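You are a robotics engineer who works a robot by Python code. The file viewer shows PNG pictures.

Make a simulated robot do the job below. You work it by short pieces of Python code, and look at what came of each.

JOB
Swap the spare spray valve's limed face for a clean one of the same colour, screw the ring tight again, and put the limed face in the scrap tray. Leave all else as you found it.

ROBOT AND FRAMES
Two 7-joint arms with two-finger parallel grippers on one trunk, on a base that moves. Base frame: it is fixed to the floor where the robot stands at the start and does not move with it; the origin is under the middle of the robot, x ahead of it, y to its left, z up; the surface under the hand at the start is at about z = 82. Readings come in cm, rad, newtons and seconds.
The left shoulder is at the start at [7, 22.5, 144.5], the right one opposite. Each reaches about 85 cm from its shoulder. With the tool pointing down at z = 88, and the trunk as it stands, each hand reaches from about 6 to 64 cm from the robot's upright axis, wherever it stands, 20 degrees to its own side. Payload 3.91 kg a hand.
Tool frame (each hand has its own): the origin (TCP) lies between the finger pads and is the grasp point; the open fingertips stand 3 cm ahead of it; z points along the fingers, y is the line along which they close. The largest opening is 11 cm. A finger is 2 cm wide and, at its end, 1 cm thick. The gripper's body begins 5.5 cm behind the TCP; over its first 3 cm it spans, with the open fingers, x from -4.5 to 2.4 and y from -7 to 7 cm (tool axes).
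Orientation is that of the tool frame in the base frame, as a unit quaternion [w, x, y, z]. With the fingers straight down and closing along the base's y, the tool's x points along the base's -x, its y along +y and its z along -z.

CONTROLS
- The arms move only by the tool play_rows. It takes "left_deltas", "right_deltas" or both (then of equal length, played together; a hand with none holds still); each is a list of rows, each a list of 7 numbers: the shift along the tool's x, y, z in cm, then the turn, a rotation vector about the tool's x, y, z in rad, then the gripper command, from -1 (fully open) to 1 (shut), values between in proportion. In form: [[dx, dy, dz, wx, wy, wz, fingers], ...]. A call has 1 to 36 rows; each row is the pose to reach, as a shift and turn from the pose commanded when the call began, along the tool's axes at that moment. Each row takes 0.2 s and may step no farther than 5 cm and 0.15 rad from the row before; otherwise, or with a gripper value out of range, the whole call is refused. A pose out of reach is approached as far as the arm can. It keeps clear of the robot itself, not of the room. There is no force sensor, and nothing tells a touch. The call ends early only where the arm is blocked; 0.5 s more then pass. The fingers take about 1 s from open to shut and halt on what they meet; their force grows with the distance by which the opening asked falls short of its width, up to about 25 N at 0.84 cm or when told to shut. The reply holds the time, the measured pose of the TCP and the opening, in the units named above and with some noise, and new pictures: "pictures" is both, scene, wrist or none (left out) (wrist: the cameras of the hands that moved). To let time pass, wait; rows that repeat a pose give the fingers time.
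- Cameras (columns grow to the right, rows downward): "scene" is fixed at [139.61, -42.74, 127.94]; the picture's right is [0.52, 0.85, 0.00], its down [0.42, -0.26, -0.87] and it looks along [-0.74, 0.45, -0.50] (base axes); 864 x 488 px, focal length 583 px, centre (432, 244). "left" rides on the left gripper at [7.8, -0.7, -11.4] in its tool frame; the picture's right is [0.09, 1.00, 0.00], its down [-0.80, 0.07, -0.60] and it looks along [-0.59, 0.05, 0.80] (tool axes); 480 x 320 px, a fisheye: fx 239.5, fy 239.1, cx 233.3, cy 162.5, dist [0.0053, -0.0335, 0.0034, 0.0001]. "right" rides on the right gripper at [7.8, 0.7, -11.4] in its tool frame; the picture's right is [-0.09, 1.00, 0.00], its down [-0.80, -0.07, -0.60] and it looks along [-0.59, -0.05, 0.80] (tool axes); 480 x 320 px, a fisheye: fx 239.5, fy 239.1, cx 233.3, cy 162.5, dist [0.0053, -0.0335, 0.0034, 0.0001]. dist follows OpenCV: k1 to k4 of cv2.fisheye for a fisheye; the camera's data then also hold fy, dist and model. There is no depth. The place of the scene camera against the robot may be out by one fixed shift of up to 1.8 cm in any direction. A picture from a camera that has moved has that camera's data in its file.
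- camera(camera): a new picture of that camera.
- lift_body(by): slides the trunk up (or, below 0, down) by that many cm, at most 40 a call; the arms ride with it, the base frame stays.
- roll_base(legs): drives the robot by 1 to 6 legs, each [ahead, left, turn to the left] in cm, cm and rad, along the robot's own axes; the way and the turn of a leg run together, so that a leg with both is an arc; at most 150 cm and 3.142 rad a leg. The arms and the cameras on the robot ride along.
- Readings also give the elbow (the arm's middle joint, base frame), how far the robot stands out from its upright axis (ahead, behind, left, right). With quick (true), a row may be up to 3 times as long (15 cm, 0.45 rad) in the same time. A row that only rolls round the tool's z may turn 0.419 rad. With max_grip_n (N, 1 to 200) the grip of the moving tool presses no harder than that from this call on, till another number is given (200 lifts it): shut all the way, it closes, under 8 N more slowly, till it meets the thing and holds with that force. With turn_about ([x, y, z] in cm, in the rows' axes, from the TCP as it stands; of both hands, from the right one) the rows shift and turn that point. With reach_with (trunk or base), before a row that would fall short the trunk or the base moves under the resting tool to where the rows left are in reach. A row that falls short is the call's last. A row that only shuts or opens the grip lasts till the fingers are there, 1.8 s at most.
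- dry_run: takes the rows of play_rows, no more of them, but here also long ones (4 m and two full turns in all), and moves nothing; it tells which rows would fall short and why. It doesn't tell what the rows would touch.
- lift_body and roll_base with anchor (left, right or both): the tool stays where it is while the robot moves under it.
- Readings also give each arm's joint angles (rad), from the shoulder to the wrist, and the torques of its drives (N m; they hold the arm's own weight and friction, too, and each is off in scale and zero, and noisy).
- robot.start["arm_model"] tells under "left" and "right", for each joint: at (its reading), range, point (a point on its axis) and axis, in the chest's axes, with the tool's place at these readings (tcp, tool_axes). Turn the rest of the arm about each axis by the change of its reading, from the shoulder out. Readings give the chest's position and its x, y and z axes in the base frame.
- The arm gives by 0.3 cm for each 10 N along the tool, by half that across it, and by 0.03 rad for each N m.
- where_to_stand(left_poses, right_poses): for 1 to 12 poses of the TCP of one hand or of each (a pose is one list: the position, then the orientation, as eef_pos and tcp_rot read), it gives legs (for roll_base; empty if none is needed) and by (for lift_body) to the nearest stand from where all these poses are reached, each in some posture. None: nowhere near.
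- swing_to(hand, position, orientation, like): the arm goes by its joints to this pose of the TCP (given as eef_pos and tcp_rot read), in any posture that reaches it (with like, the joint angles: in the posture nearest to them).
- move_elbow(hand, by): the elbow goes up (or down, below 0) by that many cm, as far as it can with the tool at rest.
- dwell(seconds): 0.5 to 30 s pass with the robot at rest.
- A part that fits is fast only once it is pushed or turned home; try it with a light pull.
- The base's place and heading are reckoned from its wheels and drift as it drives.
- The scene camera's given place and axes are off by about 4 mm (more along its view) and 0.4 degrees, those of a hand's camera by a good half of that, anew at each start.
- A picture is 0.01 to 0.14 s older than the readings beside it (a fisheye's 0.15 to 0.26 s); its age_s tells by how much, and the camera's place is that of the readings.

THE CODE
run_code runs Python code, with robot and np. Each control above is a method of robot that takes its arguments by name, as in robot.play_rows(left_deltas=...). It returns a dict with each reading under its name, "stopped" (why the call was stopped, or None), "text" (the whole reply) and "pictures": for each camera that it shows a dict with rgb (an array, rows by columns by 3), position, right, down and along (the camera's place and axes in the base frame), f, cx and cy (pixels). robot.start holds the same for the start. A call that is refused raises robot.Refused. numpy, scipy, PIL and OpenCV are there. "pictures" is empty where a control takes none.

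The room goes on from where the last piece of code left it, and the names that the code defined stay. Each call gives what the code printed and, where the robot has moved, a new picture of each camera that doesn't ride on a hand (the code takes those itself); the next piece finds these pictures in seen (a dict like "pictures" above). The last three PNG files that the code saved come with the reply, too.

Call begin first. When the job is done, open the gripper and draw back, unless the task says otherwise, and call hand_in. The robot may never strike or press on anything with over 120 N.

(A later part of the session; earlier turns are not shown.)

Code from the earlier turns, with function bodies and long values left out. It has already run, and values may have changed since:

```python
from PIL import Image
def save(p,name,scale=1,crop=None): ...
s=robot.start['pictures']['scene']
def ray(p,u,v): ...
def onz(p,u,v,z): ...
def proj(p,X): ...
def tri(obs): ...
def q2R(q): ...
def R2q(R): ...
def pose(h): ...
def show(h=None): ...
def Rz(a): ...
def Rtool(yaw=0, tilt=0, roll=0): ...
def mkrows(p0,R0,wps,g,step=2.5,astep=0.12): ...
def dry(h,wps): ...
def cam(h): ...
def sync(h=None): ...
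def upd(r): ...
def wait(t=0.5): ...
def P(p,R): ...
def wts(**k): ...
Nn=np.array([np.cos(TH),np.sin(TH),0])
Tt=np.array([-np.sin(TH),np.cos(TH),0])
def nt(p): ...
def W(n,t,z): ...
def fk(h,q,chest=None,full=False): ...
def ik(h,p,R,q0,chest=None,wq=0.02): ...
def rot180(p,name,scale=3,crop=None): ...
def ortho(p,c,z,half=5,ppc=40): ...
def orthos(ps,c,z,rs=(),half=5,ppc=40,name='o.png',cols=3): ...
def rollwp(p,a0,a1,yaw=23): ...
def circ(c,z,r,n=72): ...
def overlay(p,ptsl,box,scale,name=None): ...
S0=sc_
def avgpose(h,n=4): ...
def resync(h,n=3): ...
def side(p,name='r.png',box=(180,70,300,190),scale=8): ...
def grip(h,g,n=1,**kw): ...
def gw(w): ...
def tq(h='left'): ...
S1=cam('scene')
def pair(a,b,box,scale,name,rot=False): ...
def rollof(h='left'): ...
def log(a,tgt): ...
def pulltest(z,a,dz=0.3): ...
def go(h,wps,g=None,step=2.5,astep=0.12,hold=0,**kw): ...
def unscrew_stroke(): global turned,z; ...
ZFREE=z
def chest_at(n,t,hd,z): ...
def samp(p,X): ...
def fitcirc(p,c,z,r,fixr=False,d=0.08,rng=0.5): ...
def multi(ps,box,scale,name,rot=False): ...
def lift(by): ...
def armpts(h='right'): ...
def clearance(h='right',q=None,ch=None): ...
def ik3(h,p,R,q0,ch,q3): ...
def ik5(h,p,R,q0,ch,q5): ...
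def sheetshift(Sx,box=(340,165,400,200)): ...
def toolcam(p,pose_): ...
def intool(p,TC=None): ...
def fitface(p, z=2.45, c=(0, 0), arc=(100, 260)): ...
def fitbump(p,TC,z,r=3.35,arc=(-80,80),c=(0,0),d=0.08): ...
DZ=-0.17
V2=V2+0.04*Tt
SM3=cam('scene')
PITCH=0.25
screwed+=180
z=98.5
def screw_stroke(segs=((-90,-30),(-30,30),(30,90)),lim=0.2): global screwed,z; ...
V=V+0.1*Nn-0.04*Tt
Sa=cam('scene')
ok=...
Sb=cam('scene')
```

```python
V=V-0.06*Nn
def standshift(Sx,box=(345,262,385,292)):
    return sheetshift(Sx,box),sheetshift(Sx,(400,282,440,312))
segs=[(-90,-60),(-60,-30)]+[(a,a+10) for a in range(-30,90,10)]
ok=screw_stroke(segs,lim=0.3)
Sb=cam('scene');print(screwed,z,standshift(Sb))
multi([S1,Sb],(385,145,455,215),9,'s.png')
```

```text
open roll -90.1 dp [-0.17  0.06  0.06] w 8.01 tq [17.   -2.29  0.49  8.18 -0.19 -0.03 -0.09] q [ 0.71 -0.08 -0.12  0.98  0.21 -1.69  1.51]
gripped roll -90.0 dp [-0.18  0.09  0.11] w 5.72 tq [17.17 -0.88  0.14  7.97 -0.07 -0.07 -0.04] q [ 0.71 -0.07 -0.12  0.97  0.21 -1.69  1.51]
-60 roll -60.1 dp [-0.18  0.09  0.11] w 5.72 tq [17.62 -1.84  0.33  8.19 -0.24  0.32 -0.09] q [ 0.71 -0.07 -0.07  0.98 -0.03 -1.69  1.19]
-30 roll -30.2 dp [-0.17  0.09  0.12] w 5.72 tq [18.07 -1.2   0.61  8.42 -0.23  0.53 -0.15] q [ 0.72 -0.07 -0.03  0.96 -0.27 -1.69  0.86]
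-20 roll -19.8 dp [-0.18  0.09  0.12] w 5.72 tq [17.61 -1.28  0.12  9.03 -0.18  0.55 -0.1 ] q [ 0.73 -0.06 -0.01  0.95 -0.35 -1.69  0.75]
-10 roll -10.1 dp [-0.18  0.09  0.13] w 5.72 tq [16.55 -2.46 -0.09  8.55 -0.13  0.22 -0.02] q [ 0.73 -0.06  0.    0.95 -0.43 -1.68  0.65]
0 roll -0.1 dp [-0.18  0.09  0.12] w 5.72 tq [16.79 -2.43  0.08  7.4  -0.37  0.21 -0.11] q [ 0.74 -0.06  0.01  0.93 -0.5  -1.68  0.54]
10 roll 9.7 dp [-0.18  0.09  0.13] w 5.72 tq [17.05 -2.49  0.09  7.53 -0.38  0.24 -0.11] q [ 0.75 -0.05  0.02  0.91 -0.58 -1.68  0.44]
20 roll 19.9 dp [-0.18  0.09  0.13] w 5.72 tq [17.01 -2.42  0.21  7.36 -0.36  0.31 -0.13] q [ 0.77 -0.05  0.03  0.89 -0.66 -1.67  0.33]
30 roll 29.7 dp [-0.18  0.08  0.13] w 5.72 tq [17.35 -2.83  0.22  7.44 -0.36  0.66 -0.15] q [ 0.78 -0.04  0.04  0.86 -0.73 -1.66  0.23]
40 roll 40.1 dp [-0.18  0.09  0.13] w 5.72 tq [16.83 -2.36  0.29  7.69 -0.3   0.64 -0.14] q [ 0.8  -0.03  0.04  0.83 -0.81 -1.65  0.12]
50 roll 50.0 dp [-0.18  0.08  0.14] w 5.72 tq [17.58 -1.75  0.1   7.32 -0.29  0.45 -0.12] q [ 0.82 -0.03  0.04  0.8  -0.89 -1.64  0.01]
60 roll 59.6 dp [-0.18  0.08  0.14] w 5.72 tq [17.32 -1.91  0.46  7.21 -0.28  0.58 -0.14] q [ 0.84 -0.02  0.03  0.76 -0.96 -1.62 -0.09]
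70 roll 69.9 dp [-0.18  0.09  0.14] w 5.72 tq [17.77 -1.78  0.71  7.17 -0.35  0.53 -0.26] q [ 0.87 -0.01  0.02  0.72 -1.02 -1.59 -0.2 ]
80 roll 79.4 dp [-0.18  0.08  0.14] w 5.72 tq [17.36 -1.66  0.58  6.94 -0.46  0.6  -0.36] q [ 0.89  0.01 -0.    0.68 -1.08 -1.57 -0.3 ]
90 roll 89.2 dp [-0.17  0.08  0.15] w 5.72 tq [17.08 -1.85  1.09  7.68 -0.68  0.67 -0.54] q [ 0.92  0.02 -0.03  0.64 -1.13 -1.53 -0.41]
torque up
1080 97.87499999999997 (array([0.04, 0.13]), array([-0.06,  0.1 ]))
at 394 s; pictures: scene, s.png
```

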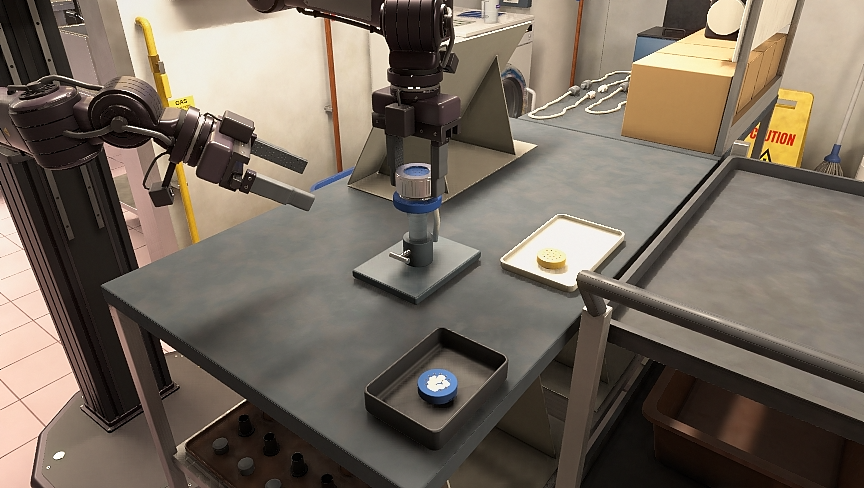

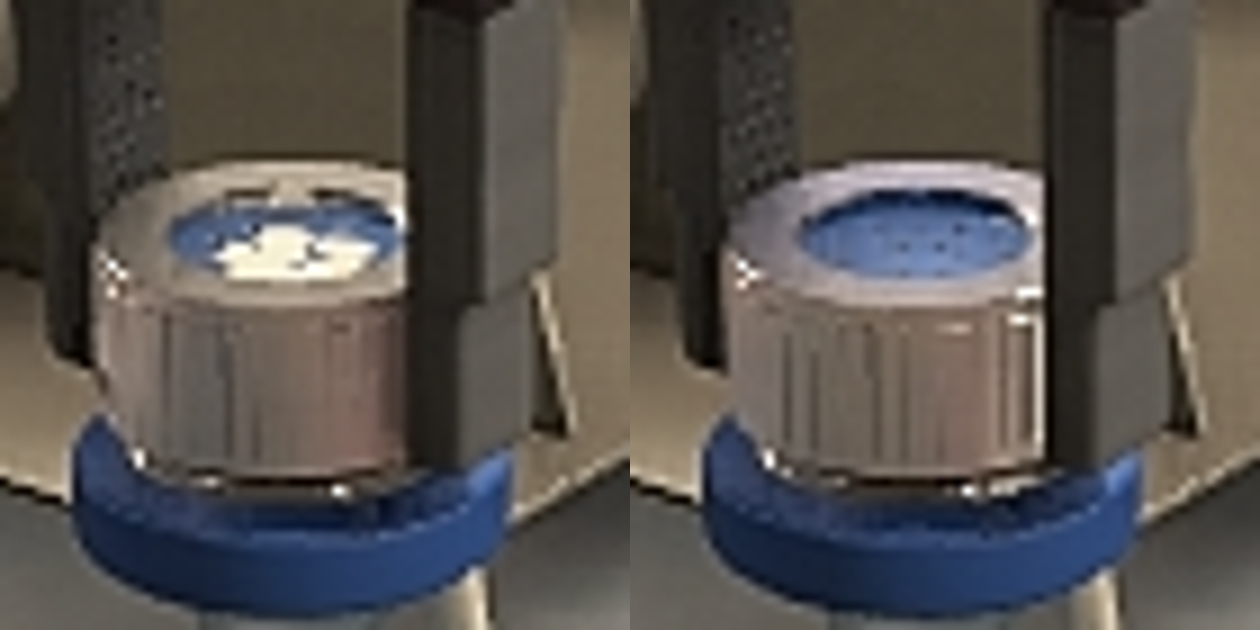

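```python
for a in (93,96,99,102,105):
    tg=np.r_[V[:2],z]
    go('left',[(tg,Rtool(23,0,a))],astep=0.03,hold=1);log(a,tg)
    Sx=cam('scene');sh=standshift(Sx);print('   stand',sh)
    if tq()[6]<-0.72 or max(abs(np.r_[sh[0],sh[1]]))>0.6: break
AF=a
multi([Sb,Sx],(340,140,500,310),4,'s.png')
```

```text
93 roll 92.0 dp [-0.02 -0.11  0.02] w 5.77 tq [18.46 -1.09  0.94  7.53 -0.57  0.37 -0.62] q [ 0.93  0.02 -0.04  0.63 -1.14 -1.52 -0.45]
   stand (array([0.05, 0.12]), array([-0.02,  0.11]))
96 roll 94.9 dp [ 0.   -0.21  0.11] w 5.79 tq [18.62  0.31  1.35  7.46 -0.49  0.04 -0.64] q [ 0.94  0.02 -0.05  0.62 -1.16 -1.51 -0.48]
   stand (array([0.05, 0.05]), array([-0.06,  0.06]))
99 roll 98.3 dp [-0.03 -0.19  0.1 ] w 5.79 tq [19.1   0.27  1.49  7.52 -0.13 -0.22 -0.51] q [ 0.94  0.03 -0.06  0.6  -1.17 -1.5  -0.52]
   stand (array([0.02, 0.1 ]), array([0.01, 0.18]))
102 roll 101.4 dp [-0.04 -0.17  0.09] w 5.75 tq [19.37  0.41  1.55  8.43 -0.04  0.05 -0.37] q [ 0.95  0.04 -0.07  0.59 -1.18 -1.48 -0.57]
   stand (array([0.02, 0.04]), array([-0.09,  0.08]))
105 roll 104.6 dp [-0.05 -0.18  0.08] w 5.74 tq [19.14  0.63  1.13  7.53  0.15  0.17 -0.35] q [ 0.96  0.04 -0.09  0.58 -1.2  -1.47 -0.61]
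   stand (array([-0.02,  0.07]), array([0.01, 0.08]))
at 397 s; pictures: scene, s.png
```

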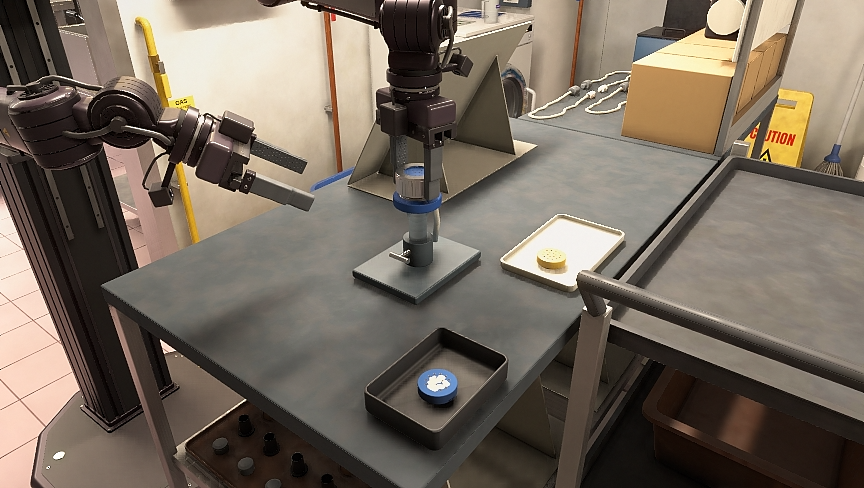

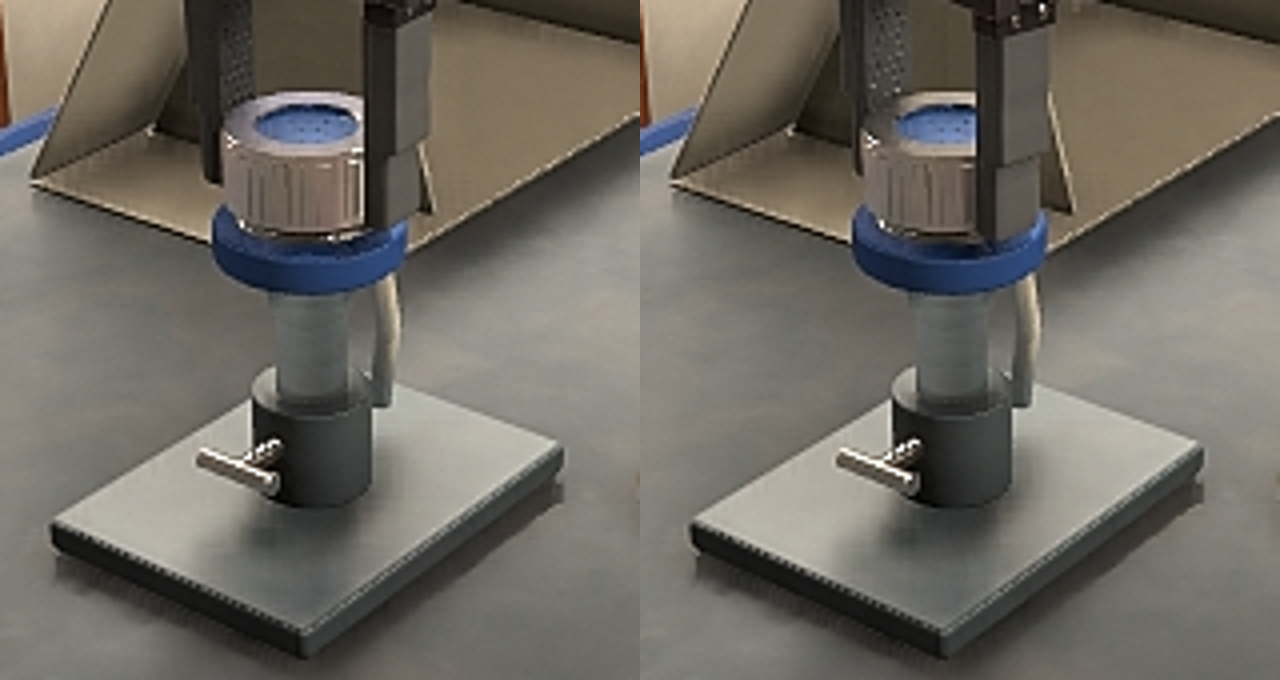

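```python
grip('left',gw(8.0),n=2)
tg=np.r_[V[:2],z]
go('left',rollwp(tg,AF,0),astep=0.2);wait();K0=cam('left');SK0=cam('scene');log('open',tg)
grip('left',1,n=2);log('gripped',tg)
for a in (1.5,3,4.5,6):
    go('left',[(tg,Rtool(23,0,a))],astep=0.03,hold=1);log(a,tg)
    if tq()[6]<-0.58: break
grip('left',gw(8.0),n=2)
go('left',[(tg,Rtool(23,0,0))],hold=1);wait();K1=cam('left');SK1=cam('scene');print(standshift(SK1))
multi([S0,SK0,SK1],(385,150,455,220),7,'s.png');multi([K0,K1],(180,60,300,190),5,'l.png')
```

```text
open roll -0.1 dp [-0.08 -0.13  0.18] w 8.01 tq [16.82 -1.    0.44  8.44 -0.2  -0.11 -0.09] q [ 0.73 -0.06  0.01  0.94 -0.49 -1.68  0.53]
gripped roll -0.1 dp [-0.07 -0.01  0.16] w 5.71 tq [16.7  -2.45  0.33  7.66 -0.19  0.03 -0.09] q [ 0.74 -0.06  0.01  0.93 -0.49 -1.68  0.53]
1.5 roll 0.0 dp [-0.08 -0.01  0.16] w 5.71 tq [16.87 -2.98 -0.29  7.53 -0.94  0.08 -0.71] q [ 0.74 -0.06  0.01  0.93 -0.49 -1.68  0.53]
(array([-0.02,  0.06]), array([-0.05,  0.36]))
at 407 s; pictures: scene, s.png, l.png
```

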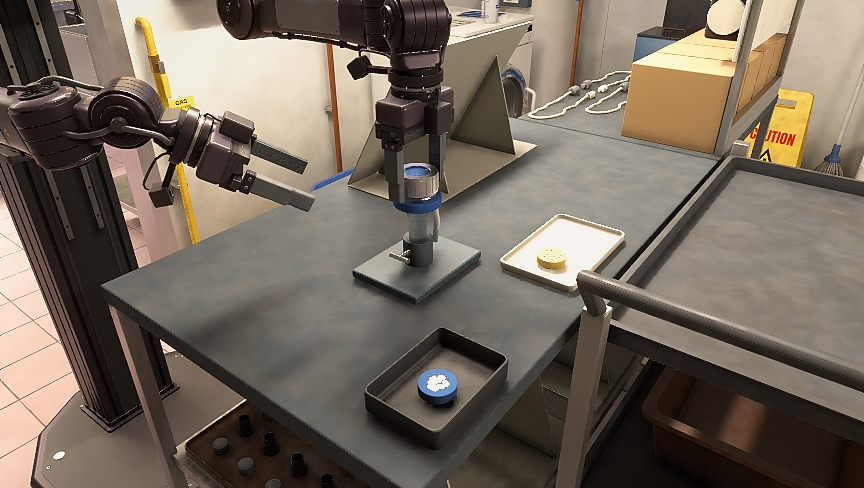

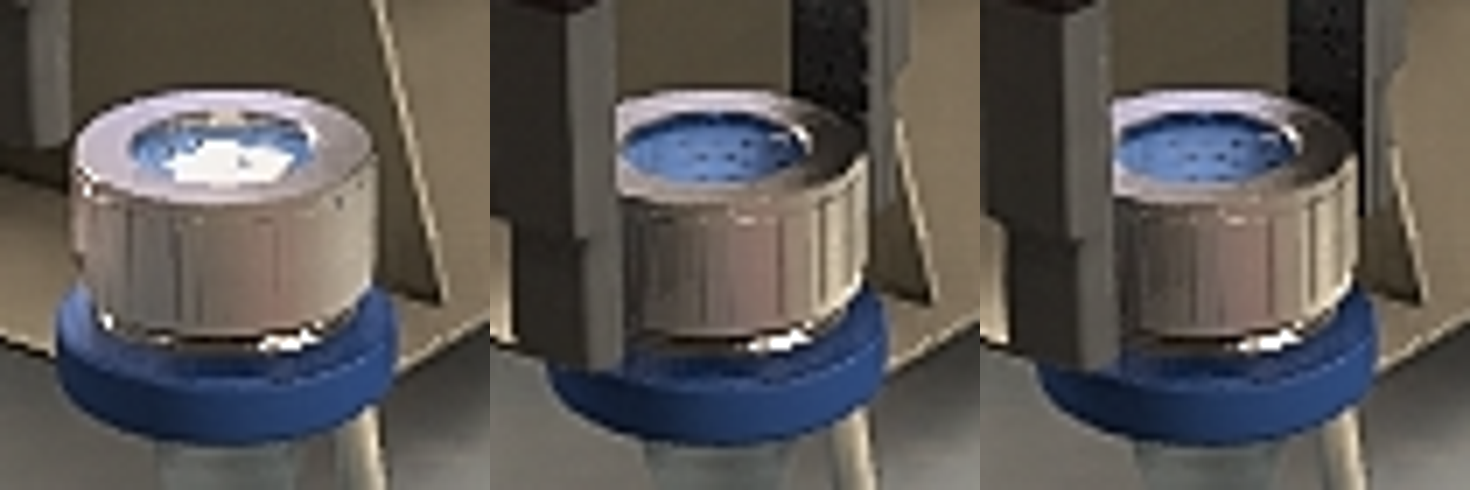

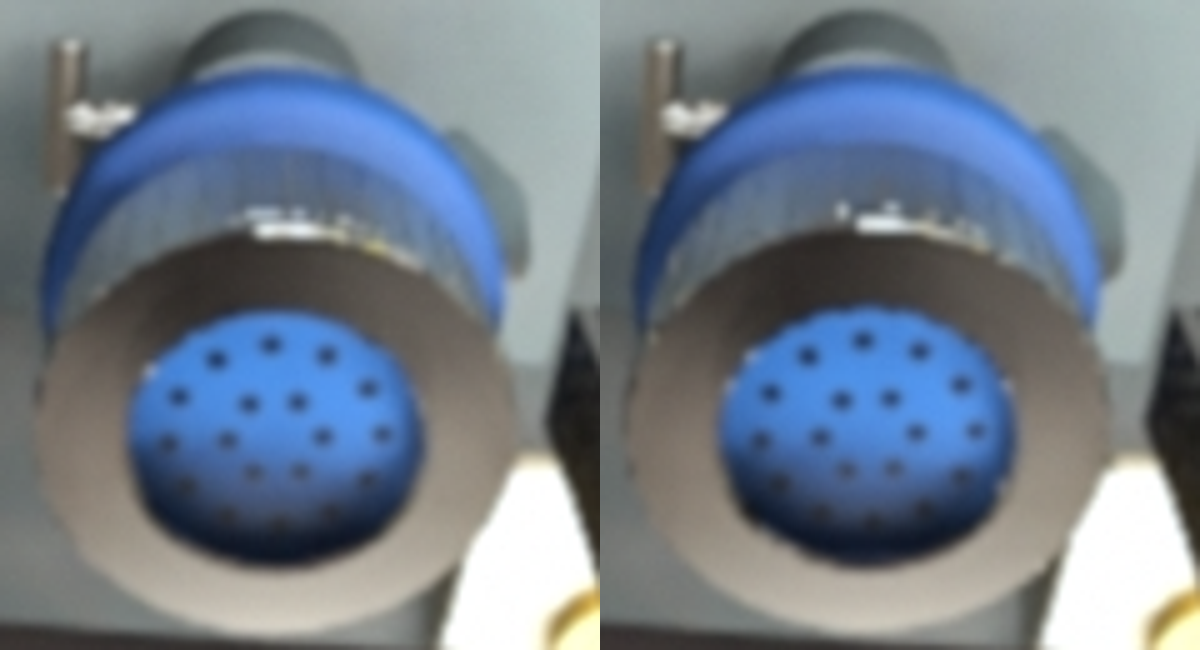

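```python
grip('left',-1.0,n=2)
go('left',[(np.r_[V[:2],100],Rtool(23,0,-40))],step=0.5,astep=0.1)
go('left',[(np.r_[V[:2],104],Rtool(23,0,-80))],step=0.7,astep=0.1);wait();KF=cam('left')
wl=[(W(55,-33,105),Rtool(23,15,-60)),(W(40,-32,104),Rtool(23,25,0))]
t=dry('left',wl);print(t)
if 'fall short' not in t: go('left',wl,step=2,astep=0.1)
wr=[(W(48,-60,102),Rtool(45,50)),(W(41,-68,102),Rtool(23,35))]
t=dry('right',wr);print(t)
if 'fall short' not in t: go('right',wr,step=2.5,astep=0.1)
wait(2);show()
SF=cam('scene')
a=Image.fromarray(s['rgb']).crop((330,10,650,460));b=Image.fromarray(SF['rgb']).crop((330,10,650,460))
Image.fromarray(np.hstack([np.array(x.resize((640,900),Image.LANCZOS)) for x in (a,b)])).save('cmp.png')
save(KF,'l.png',3)
```

```text
every row is in reach
every row is in reach
left p [ 49.25 -13.96 104.26] z [ 0.38  0.17 -0.91] y [-0.39  0.92  0.  ] w 11.0 q [-0.45  0.1  -0.07  2.46 -0.36 -1.57  0.49] elb [9.36, -23.34, 108.42]
right p [ 64.26 -46.5  101.83] z [ 0.53  0.22 -0.82] y [-0.39  0.92  0.  ] w 11.01 q [-0.41  0.41 -0.51  2.39  0.79 -1.24 -0.17] elb [33.25, -76.91, 110.06]
base [22.58, -45.12, 0.395] chest [22.85, -44.92, 136.38] t 420.9
at 421 s; pictures: scene, cmp.png, l.png
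```

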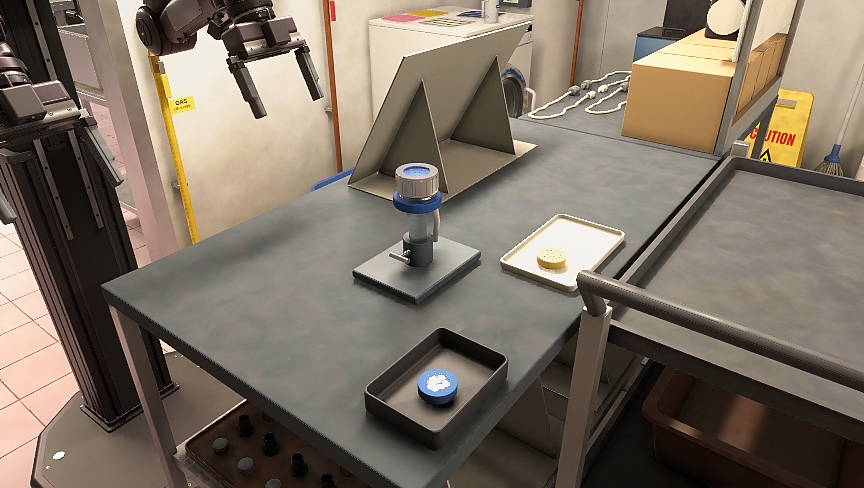

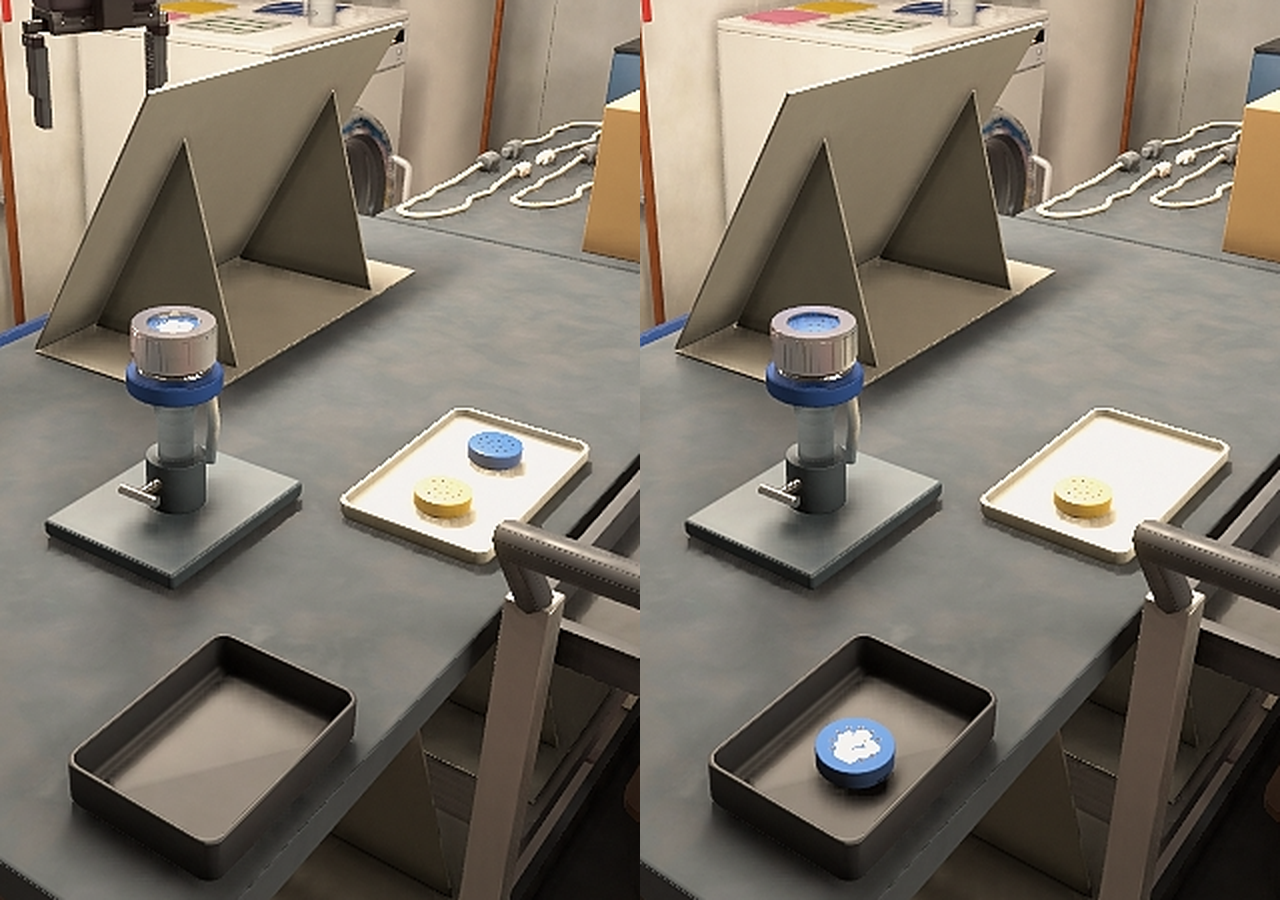

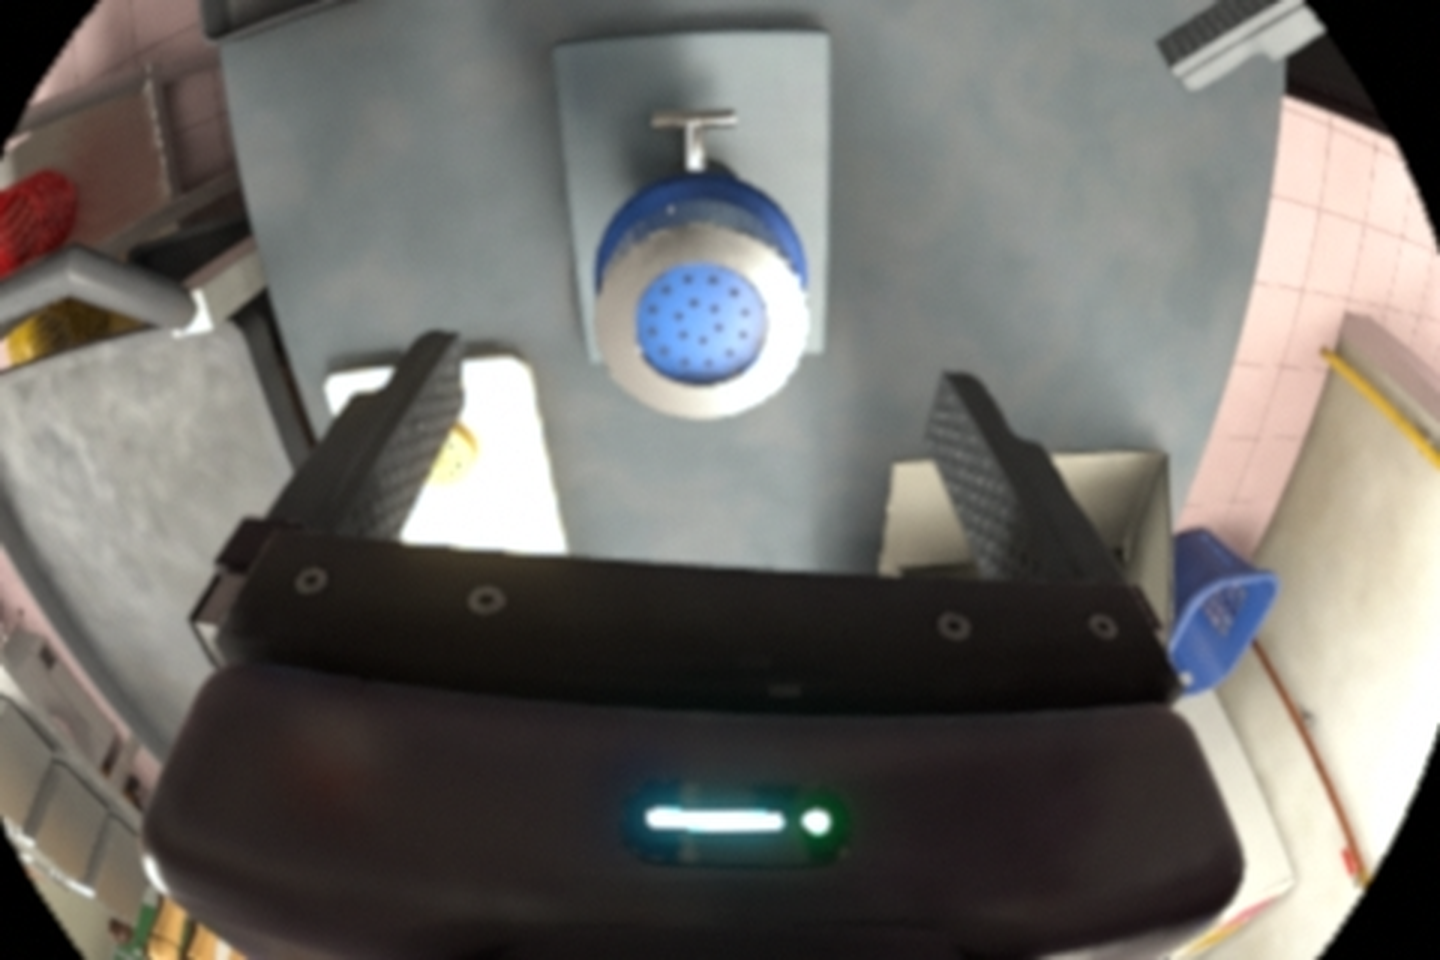

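Request:
hand_in()

```text
Handed in.
```

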